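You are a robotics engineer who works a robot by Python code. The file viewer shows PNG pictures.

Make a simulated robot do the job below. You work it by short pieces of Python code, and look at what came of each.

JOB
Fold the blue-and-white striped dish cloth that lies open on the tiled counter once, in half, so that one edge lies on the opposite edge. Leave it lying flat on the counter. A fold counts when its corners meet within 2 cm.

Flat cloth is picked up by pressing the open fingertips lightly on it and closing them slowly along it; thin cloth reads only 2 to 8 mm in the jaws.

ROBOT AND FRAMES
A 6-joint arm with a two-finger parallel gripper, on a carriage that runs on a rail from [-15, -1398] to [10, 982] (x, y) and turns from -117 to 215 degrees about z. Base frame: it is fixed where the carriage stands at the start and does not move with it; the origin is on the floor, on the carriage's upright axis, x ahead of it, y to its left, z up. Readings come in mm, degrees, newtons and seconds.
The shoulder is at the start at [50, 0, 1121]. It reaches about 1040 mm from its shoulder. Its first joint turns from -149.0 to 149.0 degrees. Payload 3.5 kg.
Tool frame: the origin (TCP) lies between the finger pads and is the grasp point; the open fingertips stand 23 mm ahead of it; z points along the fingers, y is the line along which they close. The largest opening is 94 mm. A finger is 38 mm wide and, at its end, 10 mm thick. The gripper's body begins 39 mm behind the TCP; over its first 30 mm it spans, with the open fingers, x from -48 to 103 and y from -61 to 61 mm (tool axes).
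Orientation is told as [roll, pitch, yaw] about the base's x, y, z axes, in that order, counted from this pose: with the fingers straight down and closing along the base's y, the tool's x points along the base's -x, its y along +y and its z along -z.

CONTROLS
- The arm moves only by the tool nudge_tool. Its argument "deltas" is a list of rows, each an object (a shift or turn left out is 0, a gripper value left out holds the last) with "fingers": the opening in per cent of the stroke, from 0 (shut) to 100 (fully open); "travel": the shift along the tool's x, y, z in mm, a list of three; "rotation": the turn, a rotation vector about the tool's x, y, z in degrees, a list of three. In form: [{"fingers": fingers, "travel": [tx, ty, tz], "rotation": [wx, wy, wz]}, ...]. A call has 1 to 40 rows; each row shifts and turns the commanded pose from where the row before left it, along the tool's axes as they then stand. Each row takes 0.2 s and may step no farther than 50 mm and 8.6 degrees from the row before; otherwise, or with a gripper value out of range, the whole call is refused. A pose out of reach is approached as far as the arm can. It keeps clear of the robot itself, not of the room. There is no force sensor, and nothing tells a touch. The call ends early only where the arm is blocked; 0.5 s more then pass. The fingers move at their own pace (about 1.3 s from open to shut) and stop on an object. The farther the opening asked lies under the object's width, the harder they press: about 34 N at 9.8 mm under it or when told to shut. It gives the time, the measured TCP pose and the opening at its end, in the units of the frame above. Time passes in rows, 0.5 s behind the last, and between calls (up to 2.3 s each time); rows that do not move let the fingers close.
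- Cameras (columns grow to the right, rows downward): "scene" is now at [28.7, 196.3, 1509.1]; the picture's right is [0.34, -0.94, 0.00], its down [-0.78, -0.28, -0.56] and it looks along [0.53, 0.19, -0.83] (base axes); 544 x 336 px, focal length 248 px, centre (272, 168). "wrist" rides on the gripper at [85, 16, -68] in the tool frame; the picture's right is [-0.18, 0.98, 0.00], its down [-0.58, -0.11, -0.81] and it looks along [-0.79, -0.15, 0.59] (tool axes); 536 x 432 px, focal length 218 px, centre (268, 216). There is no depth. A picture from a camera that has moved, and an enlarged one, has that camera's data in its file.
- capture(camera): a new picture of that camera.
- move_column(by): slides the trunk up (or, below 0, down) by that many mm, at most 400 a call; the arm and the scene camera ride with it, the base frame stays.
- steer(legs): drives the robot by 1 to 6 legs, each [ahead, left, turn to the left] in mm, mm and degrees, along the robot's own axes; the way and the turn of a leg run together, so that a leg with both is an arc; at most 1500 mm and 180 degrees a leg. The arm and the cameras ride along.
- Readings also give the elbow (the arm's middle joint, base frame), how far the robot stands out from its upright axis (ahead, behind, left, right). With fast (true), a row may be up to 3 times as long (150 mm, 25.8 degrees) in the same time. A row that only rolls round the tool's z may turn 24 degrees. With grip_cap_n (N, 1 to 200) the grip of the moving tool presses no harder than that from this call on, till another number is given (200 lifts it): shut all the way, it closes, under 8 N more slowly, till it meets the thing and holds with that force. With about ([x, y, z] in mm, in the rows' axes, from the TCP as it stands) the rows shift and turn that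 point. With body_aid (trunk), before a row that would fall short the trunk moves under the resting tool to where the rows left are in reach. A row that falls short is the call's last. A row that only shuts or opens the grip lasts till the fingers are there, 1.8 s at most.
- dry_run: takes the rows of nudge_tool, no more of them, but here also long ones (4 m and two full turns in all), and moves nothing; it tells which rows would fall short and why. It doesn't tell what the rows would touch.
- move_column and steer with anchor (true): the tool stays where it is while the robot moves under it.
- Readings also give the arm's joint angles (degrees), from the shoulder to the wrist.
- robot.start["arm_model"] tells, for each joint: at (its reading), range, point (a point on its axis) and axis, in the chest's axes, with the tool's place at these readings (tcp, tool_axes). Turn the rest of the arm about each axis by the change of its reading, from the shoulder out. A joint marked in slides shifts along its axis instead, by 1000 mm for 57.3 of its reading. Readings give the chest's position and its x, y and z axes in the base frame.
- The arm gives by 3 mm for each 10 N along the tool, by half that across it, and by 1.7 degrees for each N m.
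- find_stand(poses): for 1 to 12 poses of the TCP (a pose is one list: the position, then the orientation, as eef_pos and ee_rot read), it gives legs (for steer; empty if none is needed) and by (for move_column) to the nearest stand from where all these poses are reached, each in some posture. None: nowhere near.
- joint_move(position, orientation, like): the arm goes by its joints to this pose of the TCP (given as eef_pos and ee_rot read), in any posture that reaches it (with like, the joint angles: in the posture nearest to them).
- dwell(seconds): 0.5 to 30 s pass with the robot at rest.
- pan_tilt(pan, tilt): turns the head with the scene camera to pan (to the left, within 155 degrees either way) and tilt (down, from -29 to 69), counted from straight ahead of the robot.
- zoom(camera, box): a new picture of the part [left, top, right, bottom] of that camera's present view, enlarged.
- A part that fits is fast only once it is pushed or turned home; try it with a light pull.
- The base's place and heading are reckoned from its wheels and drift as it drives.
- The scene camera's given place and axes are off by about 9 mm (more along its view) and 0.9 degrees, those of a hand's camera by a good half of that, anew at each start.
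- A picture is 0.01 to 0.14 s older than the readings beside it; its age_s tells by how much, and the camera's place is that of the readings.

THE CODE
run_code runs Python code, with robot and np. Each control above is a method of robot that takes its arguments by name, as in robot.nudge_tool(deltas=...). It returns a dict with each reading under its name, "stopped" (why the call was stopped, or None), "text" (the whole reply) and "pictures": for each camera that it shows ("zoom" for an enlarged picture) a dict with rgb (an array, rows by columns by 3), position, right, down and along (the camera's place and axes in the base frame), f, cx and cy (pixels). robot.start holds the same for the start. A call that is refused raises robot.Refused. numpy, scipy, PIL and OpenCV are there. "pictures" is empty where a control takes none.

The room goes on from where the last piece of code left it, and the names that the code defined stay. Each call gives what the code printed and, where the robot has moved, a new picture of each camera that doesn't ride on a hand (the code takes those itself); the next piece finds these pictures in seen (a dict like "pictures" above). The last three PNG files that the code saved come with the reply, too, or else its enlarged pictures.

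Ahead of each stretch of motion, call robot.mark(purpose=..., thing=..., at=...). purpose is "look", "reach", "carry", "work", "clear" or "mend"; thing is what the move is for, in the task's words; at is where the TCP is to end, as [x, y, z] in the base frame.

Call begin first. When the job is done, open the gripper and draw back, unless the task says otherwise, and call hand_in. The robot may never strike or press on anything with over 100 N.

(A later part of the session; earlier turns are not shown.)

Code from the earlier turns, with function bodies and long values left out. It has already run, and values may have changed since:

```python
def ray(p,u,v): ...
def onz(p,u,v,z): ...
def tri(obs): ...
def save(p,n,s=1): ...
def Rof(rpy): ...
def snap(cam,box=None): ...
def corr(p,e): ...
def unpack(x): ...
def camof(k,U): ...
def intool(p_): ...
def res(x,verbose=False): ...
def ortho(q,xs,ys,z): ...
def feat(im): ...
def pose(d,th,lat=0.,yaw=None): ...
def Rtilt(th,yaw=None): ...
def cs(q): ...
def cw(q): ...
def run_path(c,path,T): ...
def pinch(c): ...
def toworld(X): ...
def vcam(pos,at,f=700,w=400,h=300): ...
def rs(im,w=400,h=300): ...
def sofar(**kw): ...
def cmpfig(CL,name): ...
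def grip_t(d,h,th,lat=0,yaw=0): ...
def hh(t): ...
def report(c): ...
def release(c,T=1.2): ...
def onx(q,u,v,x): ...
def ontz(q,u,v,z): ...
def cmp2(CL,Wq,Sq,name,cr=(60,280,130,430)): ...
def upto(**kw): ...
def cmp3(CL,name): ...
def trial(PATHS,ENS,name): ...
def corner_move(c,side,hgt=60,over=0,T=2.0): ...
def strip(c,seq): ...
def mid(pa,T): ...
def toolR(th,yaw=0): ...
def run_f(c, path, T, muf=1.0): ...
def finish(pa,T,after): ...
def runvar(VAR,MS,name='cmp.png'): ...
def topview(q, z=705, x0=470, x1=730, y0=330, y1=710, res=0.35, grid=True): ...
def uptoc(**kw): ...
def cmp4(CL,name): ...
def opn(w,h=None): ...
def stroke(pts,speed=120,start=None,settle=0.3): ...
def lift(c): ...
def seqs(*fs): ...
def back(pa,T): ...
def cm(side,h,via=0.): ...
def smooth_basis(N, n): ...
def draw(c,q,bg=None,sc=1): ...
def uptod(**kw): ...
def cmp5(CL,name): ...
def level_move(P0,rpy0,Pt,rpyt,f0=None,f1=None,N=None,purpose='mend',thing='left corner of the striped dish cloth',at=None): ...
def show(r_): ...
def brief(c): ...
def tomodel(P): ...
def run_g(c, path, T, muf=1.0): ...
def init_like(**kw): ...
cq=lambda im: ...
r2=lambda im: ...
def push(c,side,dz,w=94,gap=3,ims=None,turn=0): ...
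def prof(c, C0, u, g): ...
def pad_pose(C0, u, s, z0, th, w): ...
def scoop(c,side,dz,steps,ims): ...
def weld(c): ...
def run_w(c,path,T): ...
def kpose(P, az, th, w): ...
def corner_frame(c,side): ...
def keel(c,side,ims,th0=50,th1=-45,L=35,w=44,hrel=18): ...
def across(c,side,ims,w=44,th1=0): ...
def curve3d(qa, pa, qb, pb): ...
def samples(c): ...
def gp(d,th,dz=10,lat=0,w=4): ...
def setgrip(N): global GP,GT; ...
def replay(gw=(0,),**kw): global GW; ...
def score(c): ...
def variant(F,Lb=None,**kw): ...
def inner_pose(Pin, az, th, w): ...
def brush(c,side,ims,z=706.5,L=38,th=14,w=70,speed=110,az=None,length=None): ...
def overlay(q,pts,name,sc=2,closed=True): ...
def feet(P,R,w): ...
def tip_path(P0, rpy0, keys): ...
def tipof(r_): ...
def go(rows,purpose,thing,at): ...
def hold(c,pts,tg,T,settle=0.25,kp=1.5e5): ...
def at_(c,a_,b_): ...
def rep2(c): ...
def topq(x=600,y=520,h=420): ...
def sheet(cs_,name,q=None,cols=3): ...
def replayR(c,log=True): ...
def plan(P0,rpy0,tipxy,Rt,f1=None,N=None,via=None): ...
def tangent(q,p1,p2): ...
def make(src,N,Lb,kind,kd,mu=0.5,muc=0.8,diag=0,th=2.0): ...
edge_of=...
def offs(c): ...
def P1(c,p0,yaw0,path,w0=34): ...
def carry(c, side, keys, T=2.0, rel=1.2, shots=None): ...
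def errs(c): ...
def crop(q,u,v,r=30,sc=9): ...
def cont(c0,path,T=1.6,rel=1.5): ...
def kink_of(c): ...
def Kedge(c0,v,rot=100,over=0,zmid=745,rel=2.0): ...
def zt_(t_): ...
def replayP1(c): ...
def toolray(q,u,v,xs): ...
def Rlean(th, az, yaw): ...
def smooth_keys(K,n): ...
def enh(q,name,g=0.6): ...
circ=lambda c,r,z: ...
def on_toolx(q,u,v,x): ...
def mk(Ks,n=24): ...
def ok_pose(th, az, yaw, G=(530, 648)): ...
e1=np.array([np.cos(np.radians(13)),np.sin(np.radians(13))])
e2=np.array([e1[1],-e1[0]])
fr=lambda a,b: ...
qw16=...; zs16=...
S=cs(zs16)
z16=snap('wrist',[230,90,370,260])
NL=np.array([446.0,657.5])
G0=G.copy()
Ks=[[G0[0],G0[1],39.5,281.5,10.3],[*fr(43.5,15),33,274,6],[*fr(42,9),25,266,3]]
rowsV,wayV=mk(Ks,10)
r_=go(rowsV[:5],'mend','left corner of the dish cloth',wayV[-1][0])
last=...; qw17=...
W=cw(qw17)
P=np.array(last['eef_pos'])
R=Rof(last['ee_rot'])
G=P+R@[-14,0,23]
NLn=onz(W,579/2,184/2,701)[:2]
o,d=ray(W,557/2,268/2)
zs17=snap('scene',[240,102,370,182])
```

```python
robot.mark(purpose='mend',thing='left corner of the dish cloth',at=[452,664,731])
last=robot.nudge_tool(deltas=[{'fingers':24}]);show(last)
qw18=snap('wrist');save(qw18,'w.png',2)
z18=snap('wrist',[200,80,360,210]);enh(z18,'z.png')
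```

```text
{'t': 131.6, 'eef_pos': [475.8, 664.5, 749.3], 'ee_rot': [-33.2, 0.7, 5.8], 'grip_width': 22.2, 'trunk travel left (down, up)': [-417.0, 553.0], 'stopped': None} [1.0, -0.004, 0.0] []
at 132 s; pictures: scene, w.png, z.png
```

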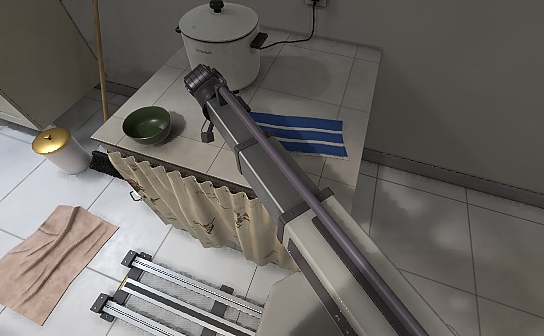

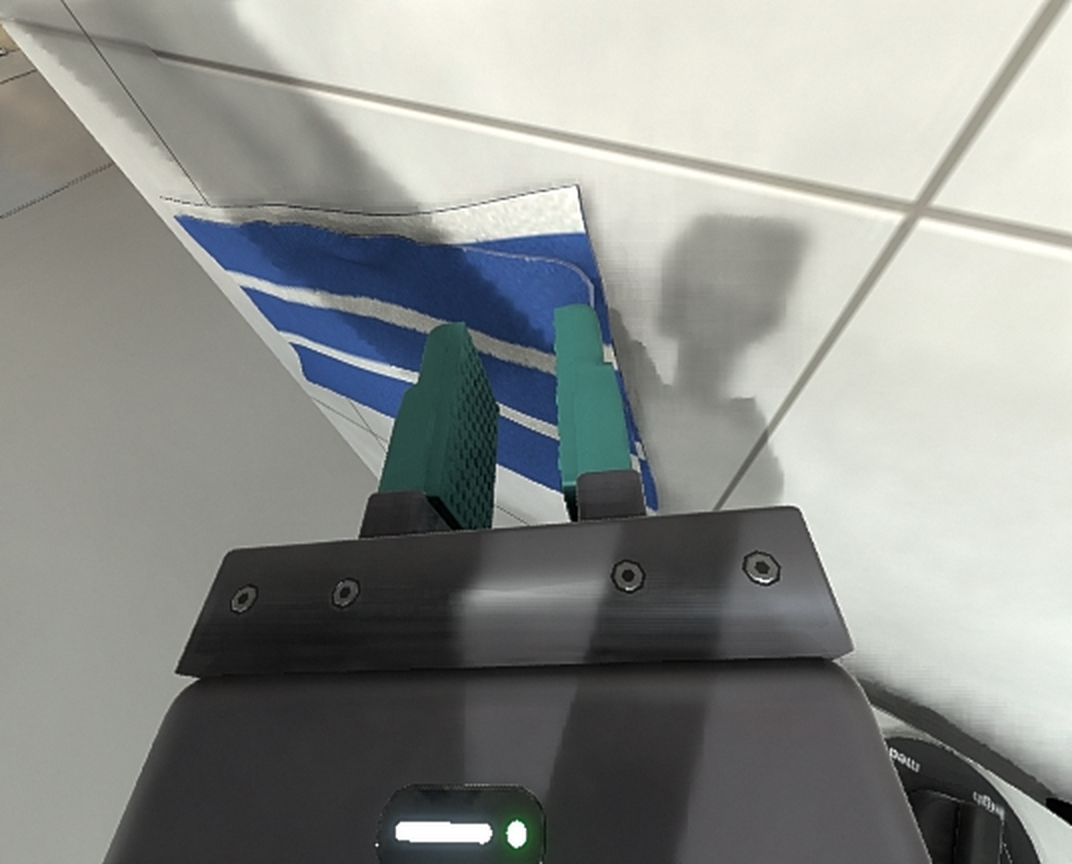

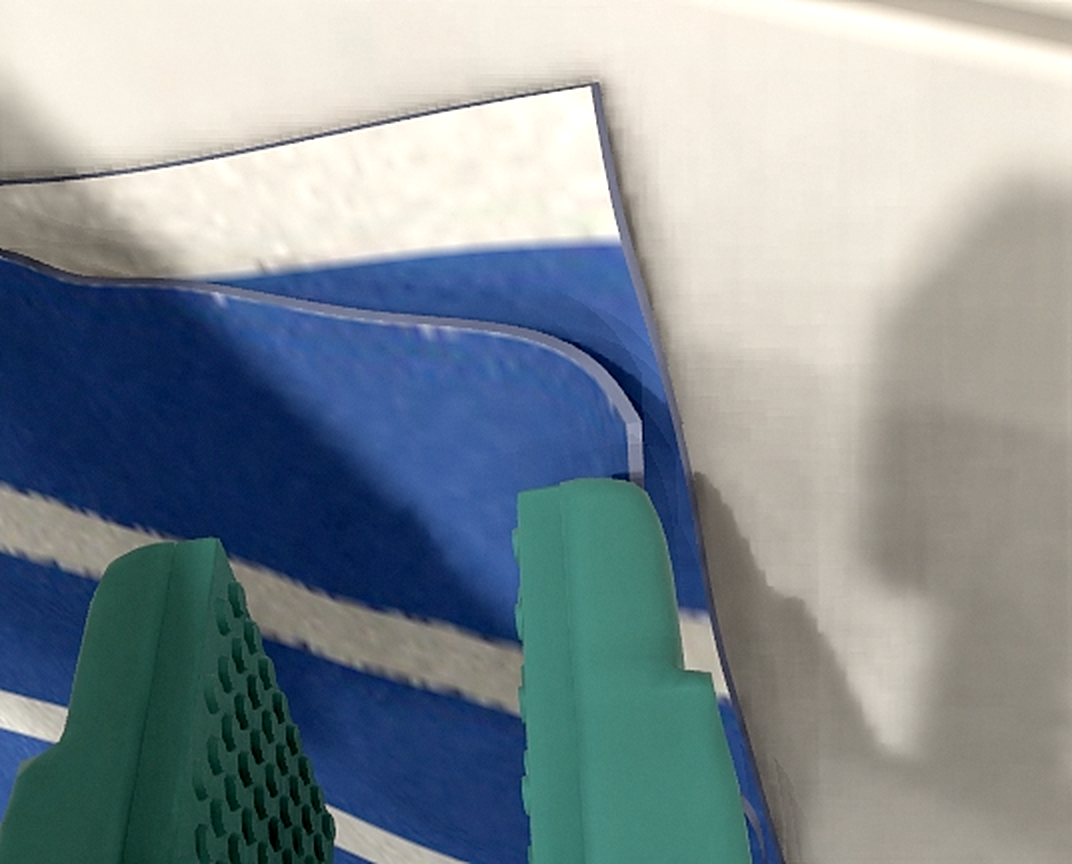

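```python
Z=cw(z18);W=cw(qw18)
NLn=onz(Z,597/2,82/2,701)[:2];print(NLn)
def f2(X): return (round(float((X[:2]-NLn)@e1),1),round(float((X[:2]-NLn)@e2),1))
for nm,(u,v) in {'marker':(428,325),'m2':(217,290),'b':(530,335),'c':(590,365),'corner':(642,422),'side':(642,480)}.items():
    print(nm,[(z,onz(Z,u/2,v/2,z)[:2].round(1).tolist(),f2(onz(Z,u/2,v/2,z))) for z in (703,707,711,715)])
zr=snap('wrist',[280,160,350,262]);enh(zr,'zr.png')
zs18=snap('scene',[240,102,370,182]);save(zs18,'zs.png',2)
```

```text
[437.40394581 654.9363034 ]
marker [(703, [460.8, 638.8], (19.1, 21.0)), (707, [457.3, 641.9], (16.5, 17.2)), (711, [453.9, 644.9], (13.8, 13.5)), (715, [450.4, 648.0], (11.1, 9.7))]
m2 [(703, [464.5, 613.8], (17.1, 46.2)), (707, [460.9, 617.9], (14.5, 41.3)), (711, [457.3, 622.1], (12.0, 36.5)), (715, [453.7, 626.2], (9.4, 31.6))]
b [(703, [458.5, 649.5], (19.3, 10.1)), (707, [455.2, 652.0], (16.7, 6.8)), (711, [451.8, 654.6], (14.0, 3.5)), (715, [448.5, 657.2], (11.3, 0.3))]
c [(703, [459.6, 655.3], (21.7, 4.6)), (707, [456.2, 657.6], (18.9, 1.6)), (711, [452.8, 659.9], (16.1, -1.4)), (715, [449.4, 662.2], (13.4, -4.4))]
corner [(703, [463.6, 660.3], (26.7, 0.7)), (707, [460.0, 662.4], (23.7, -2.2)), (711, [456.5, 664.5], (20.7, -5.0)), (715, [452.9, 666.6], (17.7, -7.9))]
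side [(703, [469.7, 660.5], (32.7, 1.9)), (707, [465.9, 662.5], (29.5, -1.0)), (711, [462.1, 664.6], (26.2, -3.9)), (715, [458.2, 666.7], (22.9, -6.8))]
at 132 s; pictures: zr.png, zs.png
```

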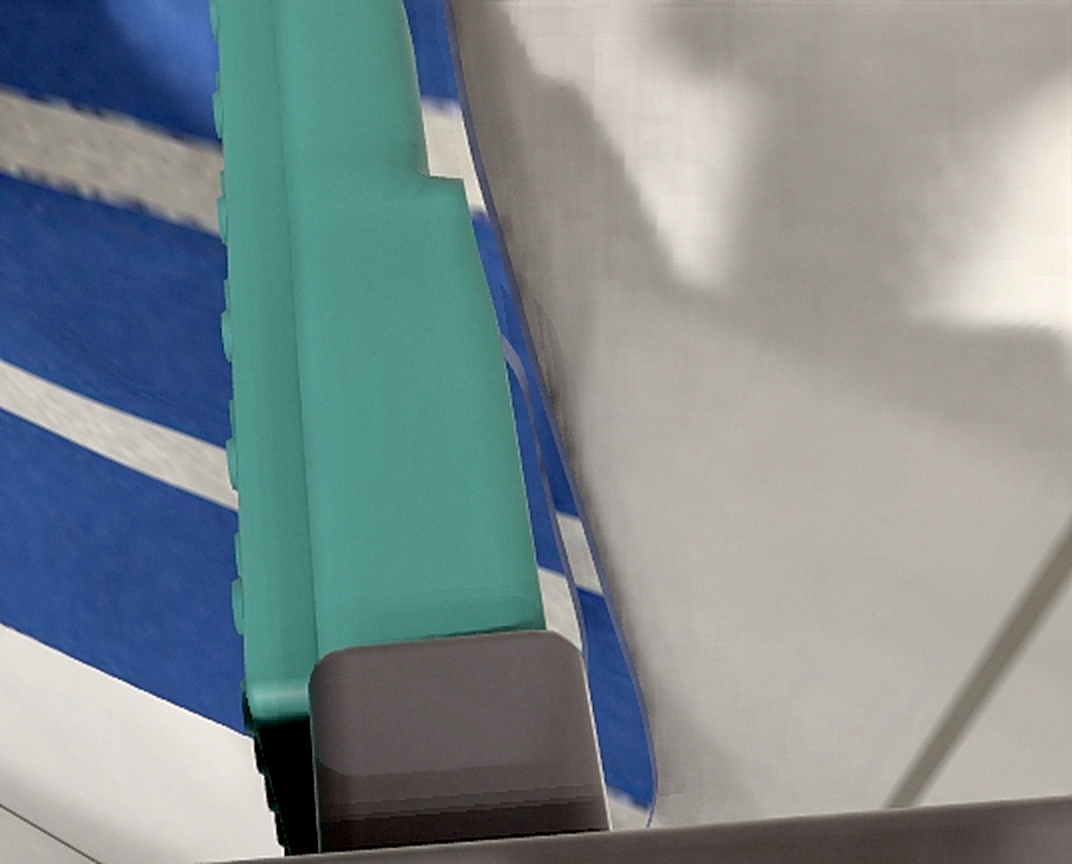

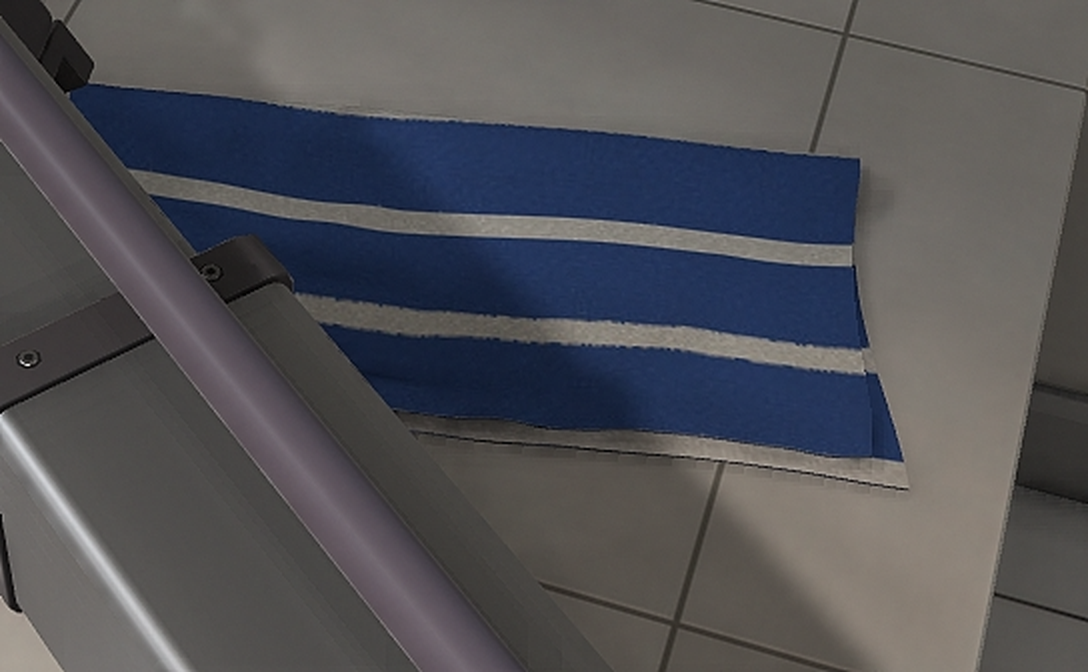

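```python
T0=tipof(last)
K=smooth_keys([[T0[0],T0[1],33.2,274.7,5.8],[458,661,31,285,15]],5)
rows,way=tip_path(last['eef_pos'],last['ee_rot'],[(k[0],k[1],Rlean(k[2],k[3],k[4]),None) for k in K])
r_=go(rows,'mend','left corner of the dish cloth',way[-1][0])
if r_ is not None:
    last=r_
    qw19=snap('wrist');save(qw19,'w.png',2)
    z19=snap('wrist',[200,110,340,230]);enh(z19,'z.png')
```

```text
{'t': 133.2, 'eef_pos': [456.2, 671.9, 746.1], 'ee_rot': [-30.9, 0.1, 15.0], 'grip_width': 22.2, 'trunk travel left (down, up)': [-417.0, 553.0], 'stopped': None} [1.0, -0.004, 0.0] []
tips [459.2 660.5 726.4]
at 133 s; pictures: scene, w.png, z.png
```

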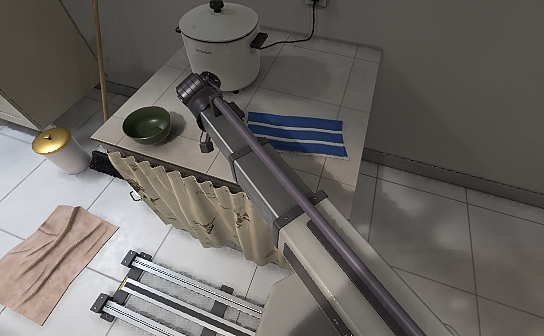

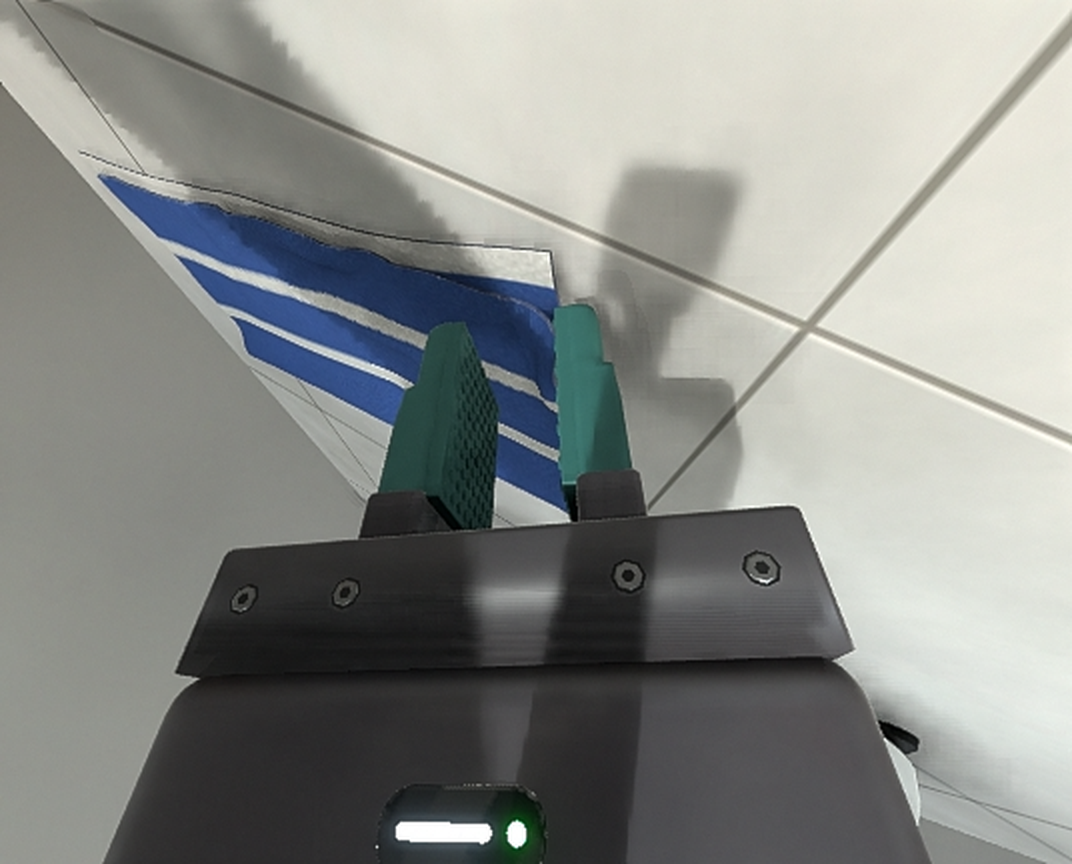

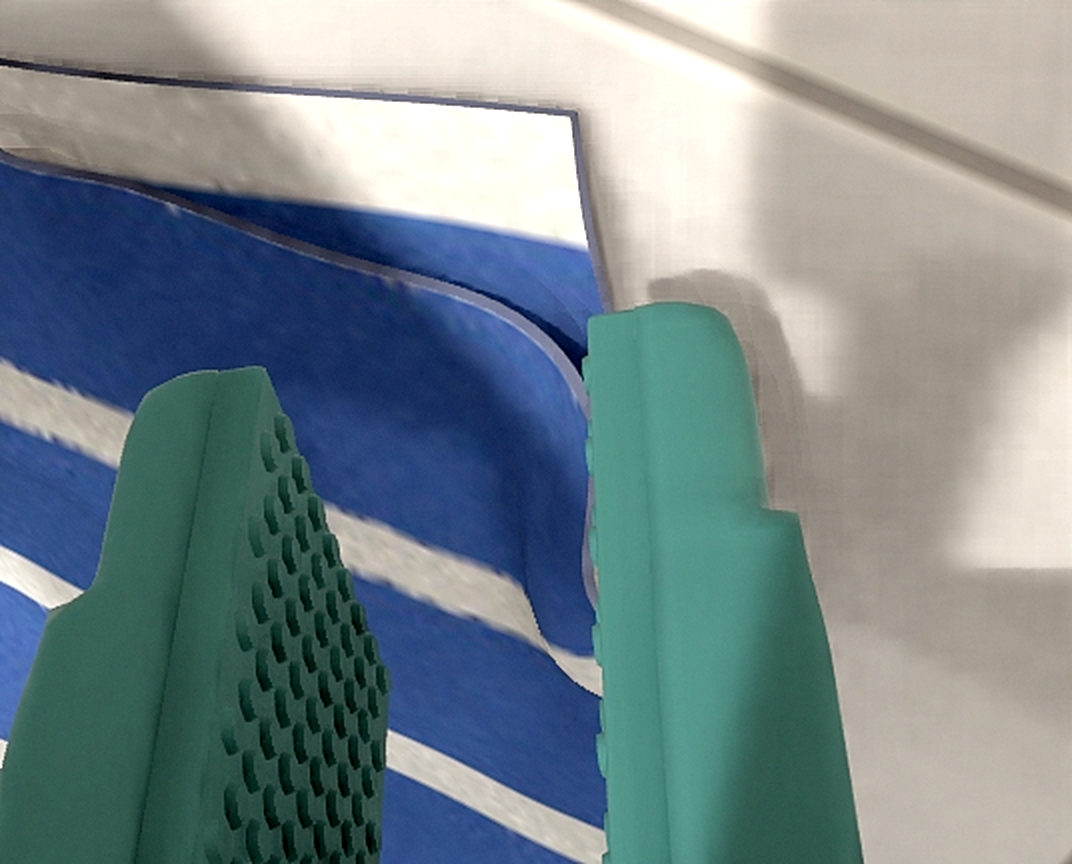

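```python
Y=cw(z19);P=np.array(last['eef_pos']);R=Rof(last['ee_rot'])
print('NL',tri([(Z,597/2,82/2),(Y,577/2,112/2)]),onz(Y,577/2,112/2,701))
print('marker',tri([(Z,428/2,332/2),(Y,392/2,282/2)]))
print('m2',tri([(Z,217/2,297/2),(Y,172/2,208/2)]))
print('corner',tri([(Z,638/2,422/2),(Y,592/2,405/2)]))
print(curve3d(Y,[(300,248),(400,276),(470,297),(520,323),(560,362),(582,392)],Z,[(217,292),(330,312),(428,322),(530,338),(585,365),(615,395),(638,422)]))
for (u,v) in [(592,405),(588,560),(596,605)]:
    print([(z,onz(Y,u/2,v/2,z)[:2].round(1).tolist(),f2(onz(Y,u/2,v/2,z))) for z in (707,711,715)])
print(edge_of(last,1),f2(edge_of(last,1)),edge_of(last,-1))
```

```text
NL (array([440.0226526 , 652.42205288, 696.50101799]), [0.0507536912588372, 0.05075369125882736]) [435.95746806 654.66011309 701.        ]
marker (array([464.42948962, 636.15218785, 699.57552584]), [0.03155806552731473, 0.03155806552746248])
m2 (array([468.25331603, 610.12908091, 699.78461832]), [0.04544602283121045, 0.045446022831293335])
corner (array([463.81429608, 659.83197582, 702.94039751]), [0.056541921841218375, 0.05654192184117072])
[[465.4 625.8 699.8   0. ]
 [463.4 637.  699.4   0. ]
 [463.1 644.  698.3   0. ]
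 [462.9 649.7 698.8   0. ]
 [461.9 655.6 701.7   0. ]
 [462.  658.9 703.6   0. ]]
[(707, [458.9, 661.6], (22.4, -1.6)), (711, [454.0, 663.3], (18.0, -4.4)), (715, [449.0, 665.1], (13.6, -7.2))]
[(707, [480.3, 663.2], (43.7, 1.6)), (711, [474.4, 664.9], (38.3, -1.4)), (715, [468.5, 666.5], (32.9, -4.3))]
[(707, [486.9, 664.8], (50.5, 1.6)), (711, [480.7, 666.4], (44.8, -1.4)), (715, [474.4, 668.0], (39.0, -4.4))]
[456.74901947 669.67950688 720.66423801] (22.2, -10.0) [461.69849386 651.28469624 732.06483644]
at 133 s; pictures: none, as the robot has not moved
```

```python
NL=np.array([436.7,654.8]);T0=tipof(last)
K=smooth_keys([[T0[0],T0[1],30.9,285,15],[*fr(28,4.5),15.5,282,12]],6)
rows,way=tip_path(last['eef_pos'],last['ee_rot'],[(k[0],k[1],Rlean(k[2],k[3],k[4]),None) for k in K])
for Pk,Rk,f in way: print((Pk+Rk@[0,11.1,23]).round(1),f2(Pk+Rk@[0,11.1,23]),end=' ')
r_=go(rows,'mend','left corner of the dish cloth',way[-1][0])
if r_ is not None:
    last=r_;print(edge_of(last,1),f2(edge_of(last,1)),edge_of(last,-1))
    qw20=snap('wrist');save(qw20,'w.png',2)
    z20=snap('wrist',[200,110,340,230]);enh(z20,'z.png')
```

```text
[457.5 669.4 717.6] (22.9, -9.6) [458.6 669.  713.9] (23.8, -8.9) [459.7 668.5 710.1] (24.8, -8.2) [460.9 668.  706.8] (25.8, -7.5) [462.  667.5 704.4] (26.8, -6.8) [462.8 667.2 702.8] (27.5, -6.2) {'t': 134.7, 'eef_pos': [461.6, 662.8, 728.1], 'ee_rot': [-15.5, 0.0, 12.4], 'grip_width': 21.8, 'trunk travel left (down, up)': [-417.0, 553.0], 'stopped': None} [1.0, -0.0037, 0.0008] []
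tips [462.9 656.8 705.9]
[460.66437901 667.05544832 703.02360128] (25.4, -6.6) [465.17535492 646.53835325 708.84939788]
at 135 s; pictures: scene, w.png, z.png
```

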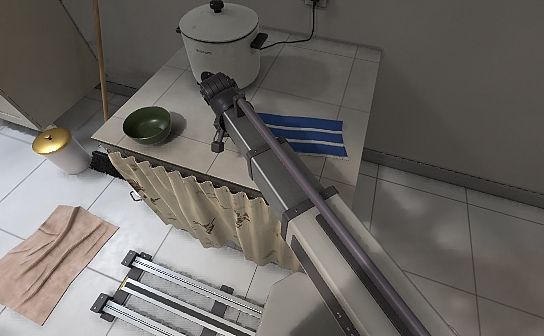

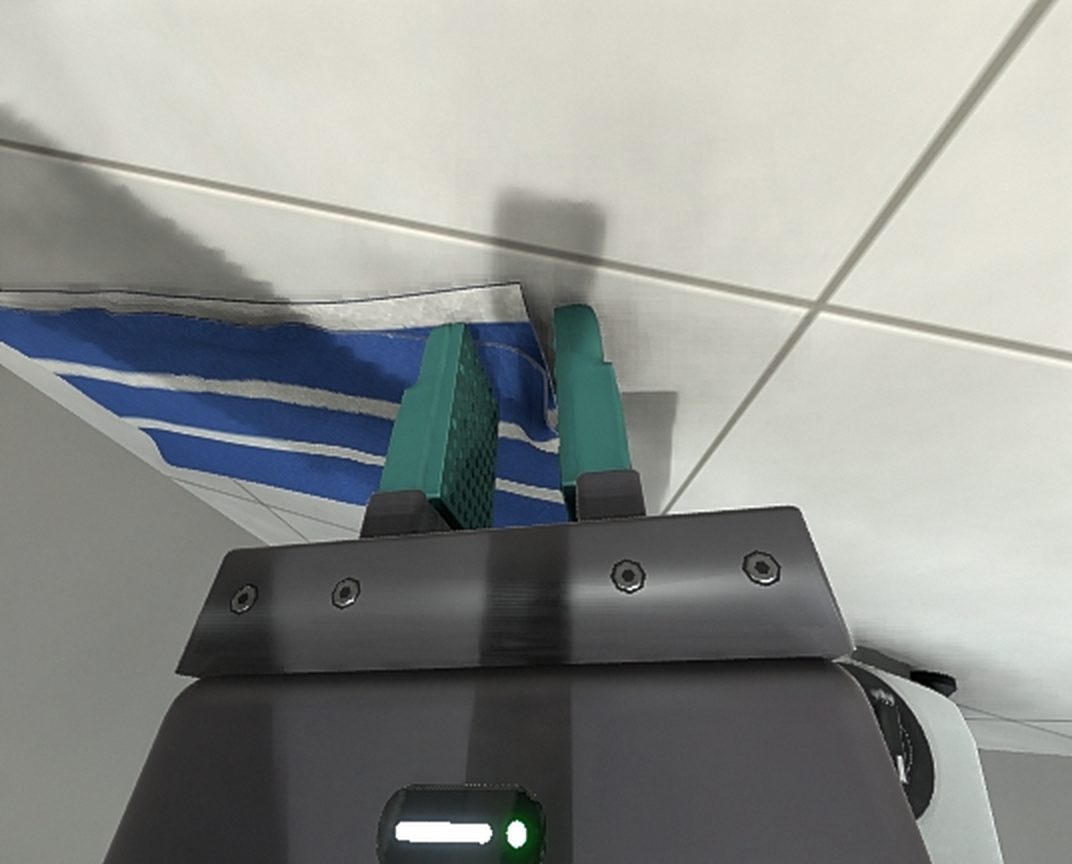

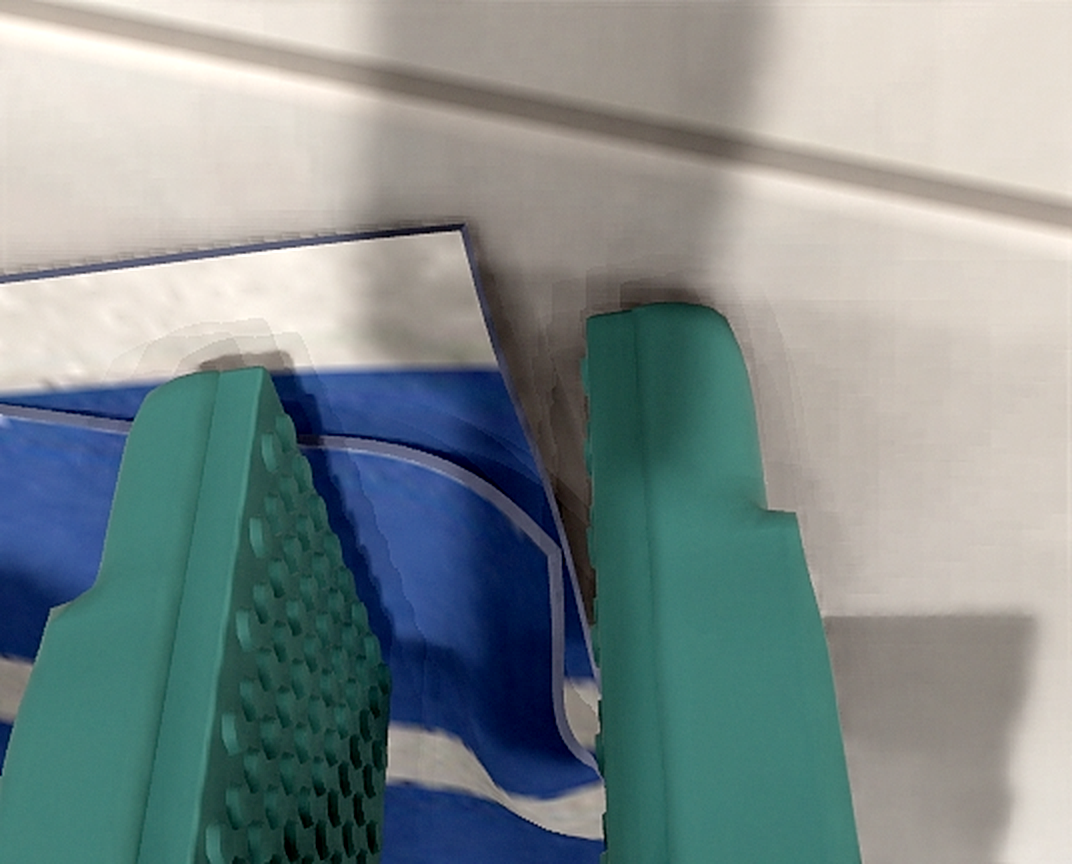

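```python
X_=cw(z20)
print('NL',tri([(Z,597/2,82/2),(X_,466/2,224/2)]),onz(X_,466/2,224/2,701))
print('corner',tri([(Z,642/2,422/2),(X_,560/2,548/2)]))
robot.mark(purpose='mend',thing='left corner of the dish cloth',at=[461.6,662.8,728.1])
last=robot.nudge_tool(deltas=[{'fingers':0}]);show(last);print(tipof(last))
qw21=snap('wrist');save(qw21,'w.png',2)
z21=snap('wrist',[200,110,340,230]);enh(z21,'z.png')
```

```text
NL (array([438.51152308, 653.85501001, 699.0165643 ]), [0.06118545556629777, 0.061185455566345824]) [436.81728155 654.46860037 701.        ]
corner (array([456.85837357, 664.30626511, 710.26290442]), [0.22511906100831489, 0.22511906100841103])
{'t': 135.7, 'eef_pos': [463.4, 660.4, 727.4], 'ee_rot': [-15.6, 0.0, 12.3], 'grip_width': 2.1, 'trunk travel left (down, up)': [-417.0, 553.0], 'stopped': None} [1.0, -0.0043, 0.0] []
[464.71762615 654.35682083 705.24726096]
at 136 s; pictures: scene, w.png, z.png
```

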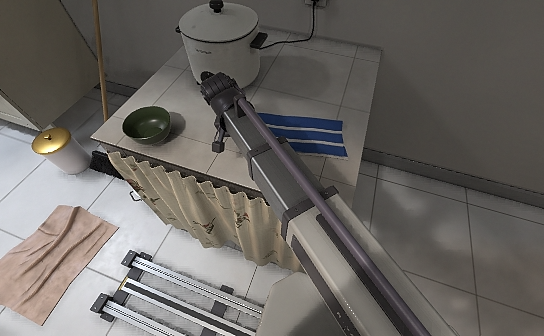

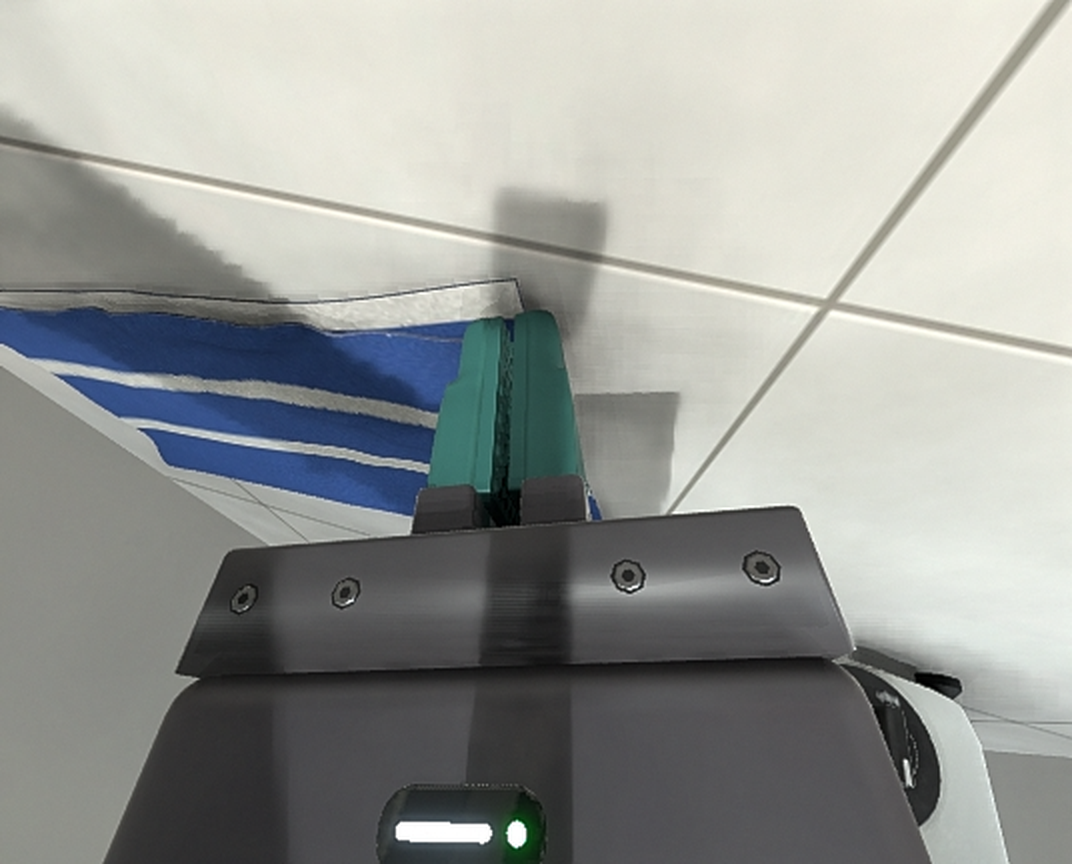

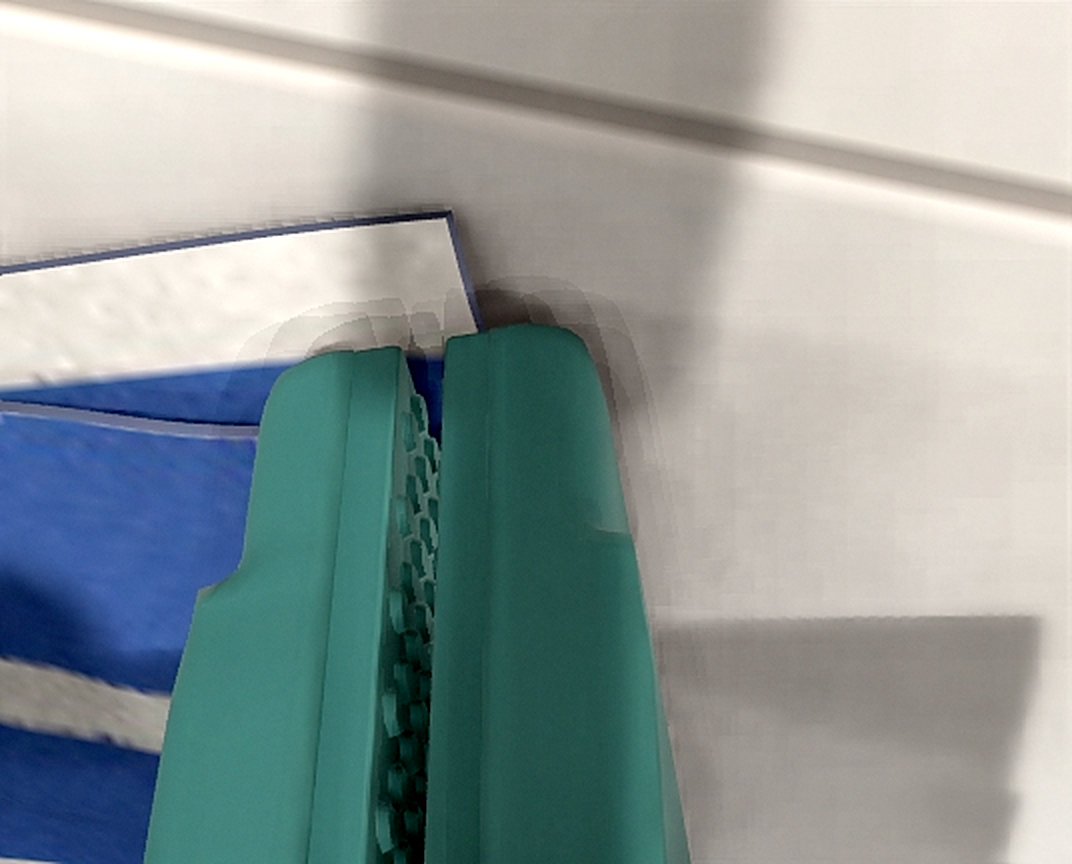

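```python
T0=tipof(last);print(f2(T0))
Ks=[[T0[0],T0[1],15.6,282.3,12.3],[*fr(27,10),29,284,13],[*fr(23,15),39,287,15],[*fr(11,18),44,290,17]]
K=smooth_keys(Ks,14)
rowsL,wayL=tip_path(last['eef_pos'],last['ee_rot'],[(k[0],k[1],Rlean(k[2],k[3],k[4]),None) for k in K])
for Pk,Rk,f in wayL: print((Pk+Rk@[0,0,23]).round(1),end=' ')
print(robot.dry_run(deltas=rowsL)['text'])
r_=go(rowsL[:7],'mend','left corner of the dish cloth',wayL[-1][0])
if r_ is not None:
    last=r_
    qw22=snap('wrist');save(qw22,'w.png',2)
    z22=snap('wrist',[200,90,360,220]);enh(z22,'z.png')
```

```text
(26.5, 6.7)
[464.9 654.  707.4] [465.1 653.6 710.2] [465.2 652.9 713.7] [465.2 652.1 717.8] [465.3 651.2 722.4] [465.  649.9 727.3] [464.4 648.4 732.5] [463.5 646.8 737.5] [462.5 645.3 741.6] [460.9 644.  745. ] [458.6 642.7 747.9] [456.1 641.5 750.1] [453.6 640.5 751.8] [451.5 639.7 752.8] every row is in reach
{'t': 137.5, 'eef_pos': [460.3, 663.0, 750.4], 'ee_rot': [-34.5, -0.8, 14.2], 'grip_width': 1.9, 'trunk travel left (down, up)': [-417.0, 553.0], 'stopped': None} [1.0, -0.004, 0.0] []
tips [463.8 650.4 731.4]
at 138 s; pictures: scene, w.png, z.png
```

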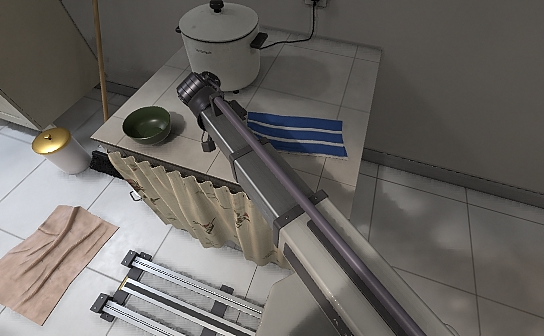

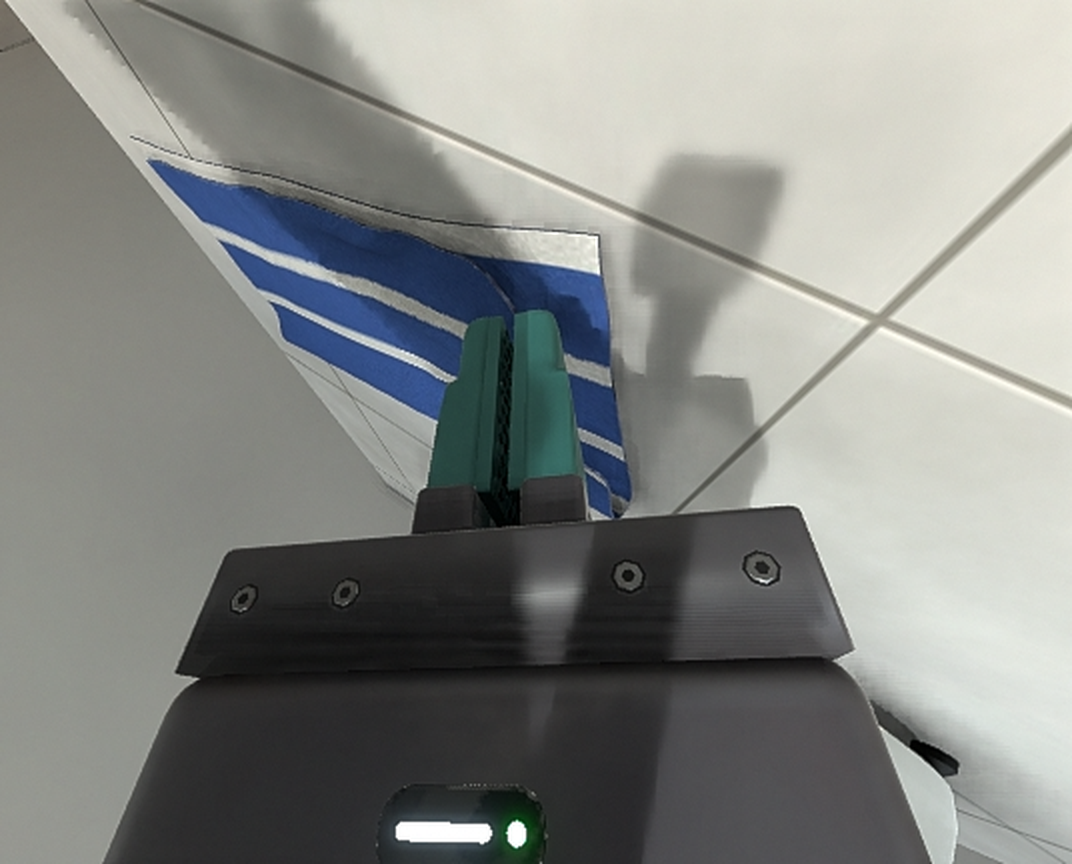

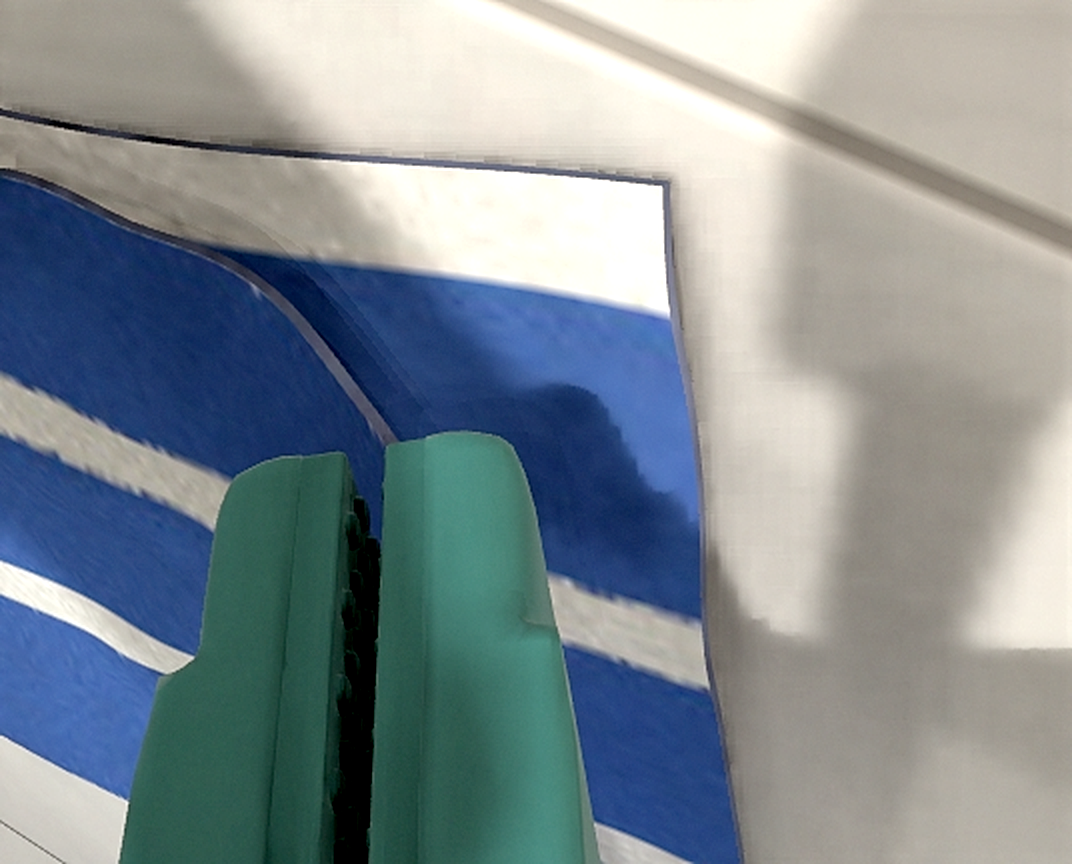

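```python
print('NL before',onz(cw(z22),670/2,181/2,701))
r_=go(rowsL[7:],'mend','left corner of the dish cloth',wayL[-1][0])
if r_ is not None:
    last=r_
    qw23=snap('wrist');save(qw23,'w.png',2)
    z23=snap('wrist',[200,90,380,240]);enh(z23,'z.png')
    zs23=snap('scene',[232,102,362,182]);save(zs23,'zs.png',2)
```

```text
NL before [435.35429759 656.01617157 701.        ]
{'t': 139.4, 'eef_pos': [446.1, 655.8, 769.2], 'ee_rot': [-44.1, -2.1, 17.5], 'grip_width': 1.9, 'trunk travel left (down, up)': [-417.0, 553.0], 'stopped': None} [1.0, -0.004, 0.0] []
tips [451.5 640.7 752.7]
at 139 s; pictures: scene, w.png, z.png, zs.png
```

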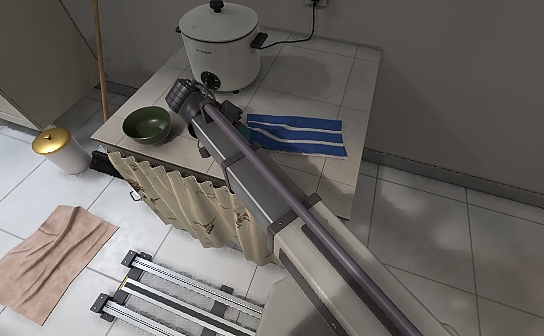

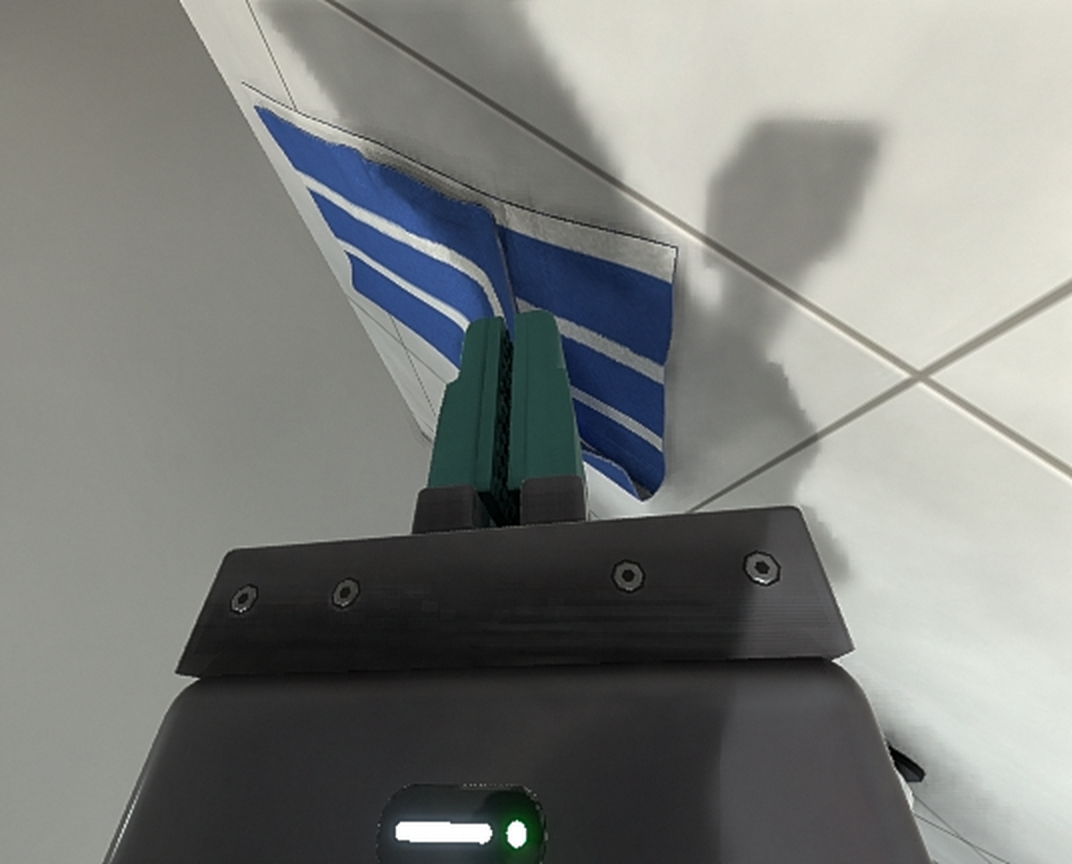

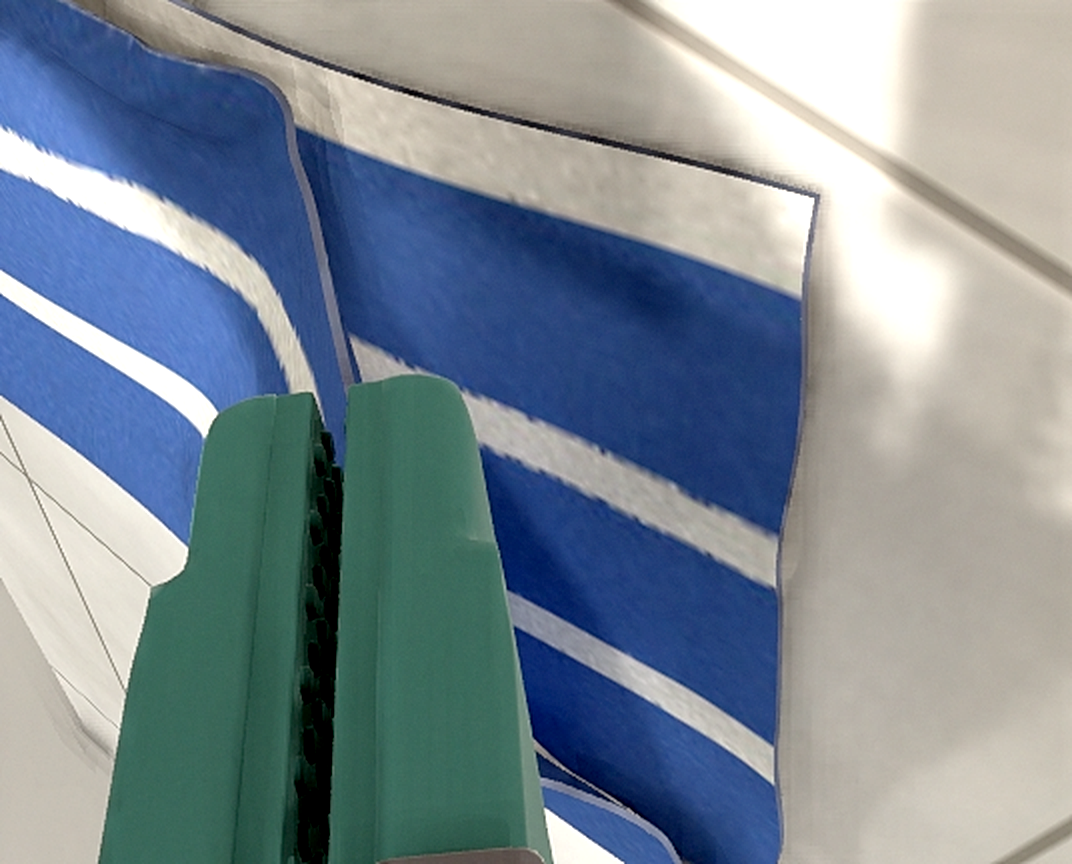

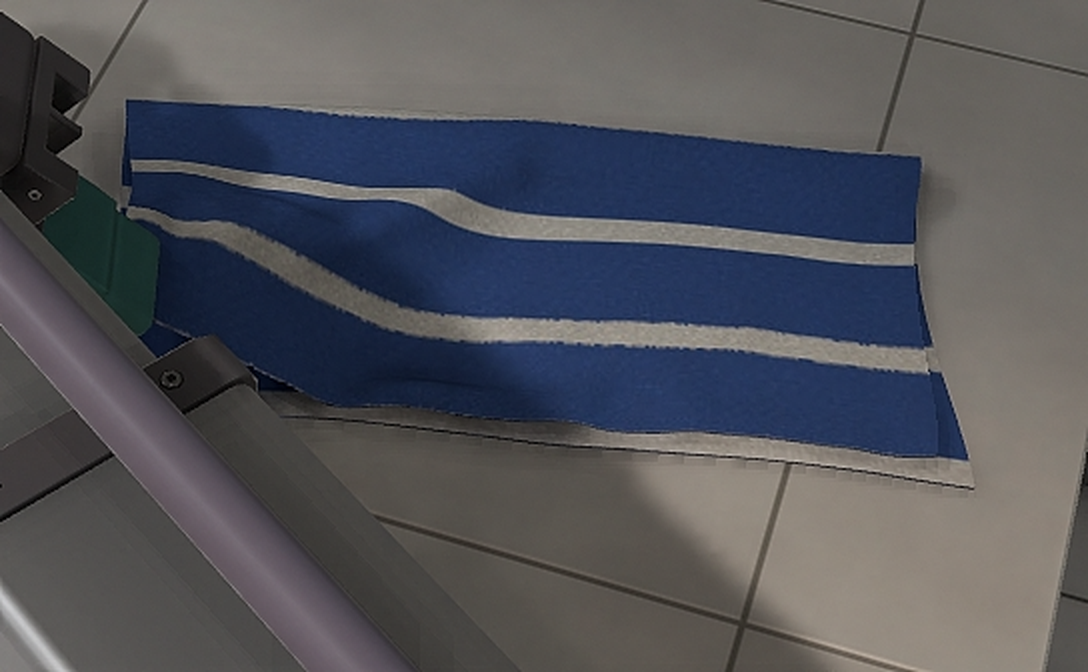

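```python
W=cw(qw23);S=cs(zs23)
for nm,(u,v,z) in {'NL':(677,247,701),'s12':(671,282,701),'s50':(664,367,701),'s100':(663,439,701),'touch':(485,208,703),'near a':(500,200,701),'near b':(590,227,701)}.items():
    X=onz(W,u/2,v/2,z);print(nm,X.round(1),f2(X))
for nm,(u,v,z) in {'NR':(974,489,701),'FR':(936,457,704),'foldR':(920,157,708),'foldL':(127,100,712),'touch':(335,405,703),'near':(335,419,701)}.items():
    X=onz(S,u/2,v/2,z);print(nm,X.round(1),f2(X))
print('tips',f2(tipof(last)))
```

```text
NL [432.7 654.1 701. ] (-4.8, -0.3)
s12 [444.7 656.6 701. ] (7.5, 0.1)
s50 [481.9 667.3 701. ] (46.1, -2.0)
s100 [527.9 683.2 701. ] (94.6, -7.2)
touch [464.1 576.7 703. ] (8.4, 82.2)
near a [458.  583.3 701. ] (3.9, 74.4)
near b [444.4 624.6 701. ] (-0.0, 31.1)
NR [504.7 359.  701. ] (-1.0, 303.5)
FR [511.6 373.9 704. ] (9.1, 290.6)
foldR [648.4 404.3 708. ] (149.2, 291.6)
foldL [573.9 698.  712. ] (142.7, -11.2)
touch [466.  576.3 703. ] (10.2, 83.0)
near [461.7 574.8 701. ] (5.6, 83.5)
tips (10.5, 17.0)
at 139 s; pictures: none, as the robot has not moved
```

```python
T0=tipof(last)
Ks=[[T0[0],T0[1],44.1,290,17],[*fr(5.5,14.5),39,288,16],[*fr(4,10),31,286,15],[*fr(4,7),22,284,14]]
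K=smooth_keys(Ks,13)
rowsD,wayD=tip_path(last['eef_pos'],last['ee_rot'],[(k[0],k[1],Rlean(k[2],k[3],k[4]),None) for k in K])
for Pk,Rk,f in wayD: print((Pk+Rk@[0,0,23]).round(1),end=' ')
r_=go(rowsD,'mend','left corner of the dish cloth',wayD[-1][0])
if r_ is not None:
    last=r_
    qw24=snap('wrist');save(qw24,'w.png',2)
    z24=snap('wrist',[170,110,350,250]);enh(z24,'z.png')
    zs24=snap('scene',[232,102,362,182]);save(zs24,'zs.png',2)
```

```text
[450.2 640.8 751.1] [448.8 640.9 749.1] [447.4 641.2 746.5] [446.  641.6 743.4] [445.  642.1 739.9] [444.2 643.1 735.7] [443.4 644.4 731.2] [443.  645.6 726.8] [442.7 646.5 722.9] [442.4 647.3 719.4] [442.3 648.  716.3] [442.2 648.5 713.8] [442.2 648.9 711.8] {'t': 142.3, 'eef_pos': [438.9, 658.9, 733.5], 'ee_rot': [-21.9, 0.3, 14.2], 'grip_width': 1.9, 'trunk travel left (down, up)': [-417.0, 553.0], 'stopped': None} [1.0, -0.004, 0.0] []
tips [440.9 650.6 712.2]
at 142 s; pictures: scene, w.png, z.png, zs.png
```

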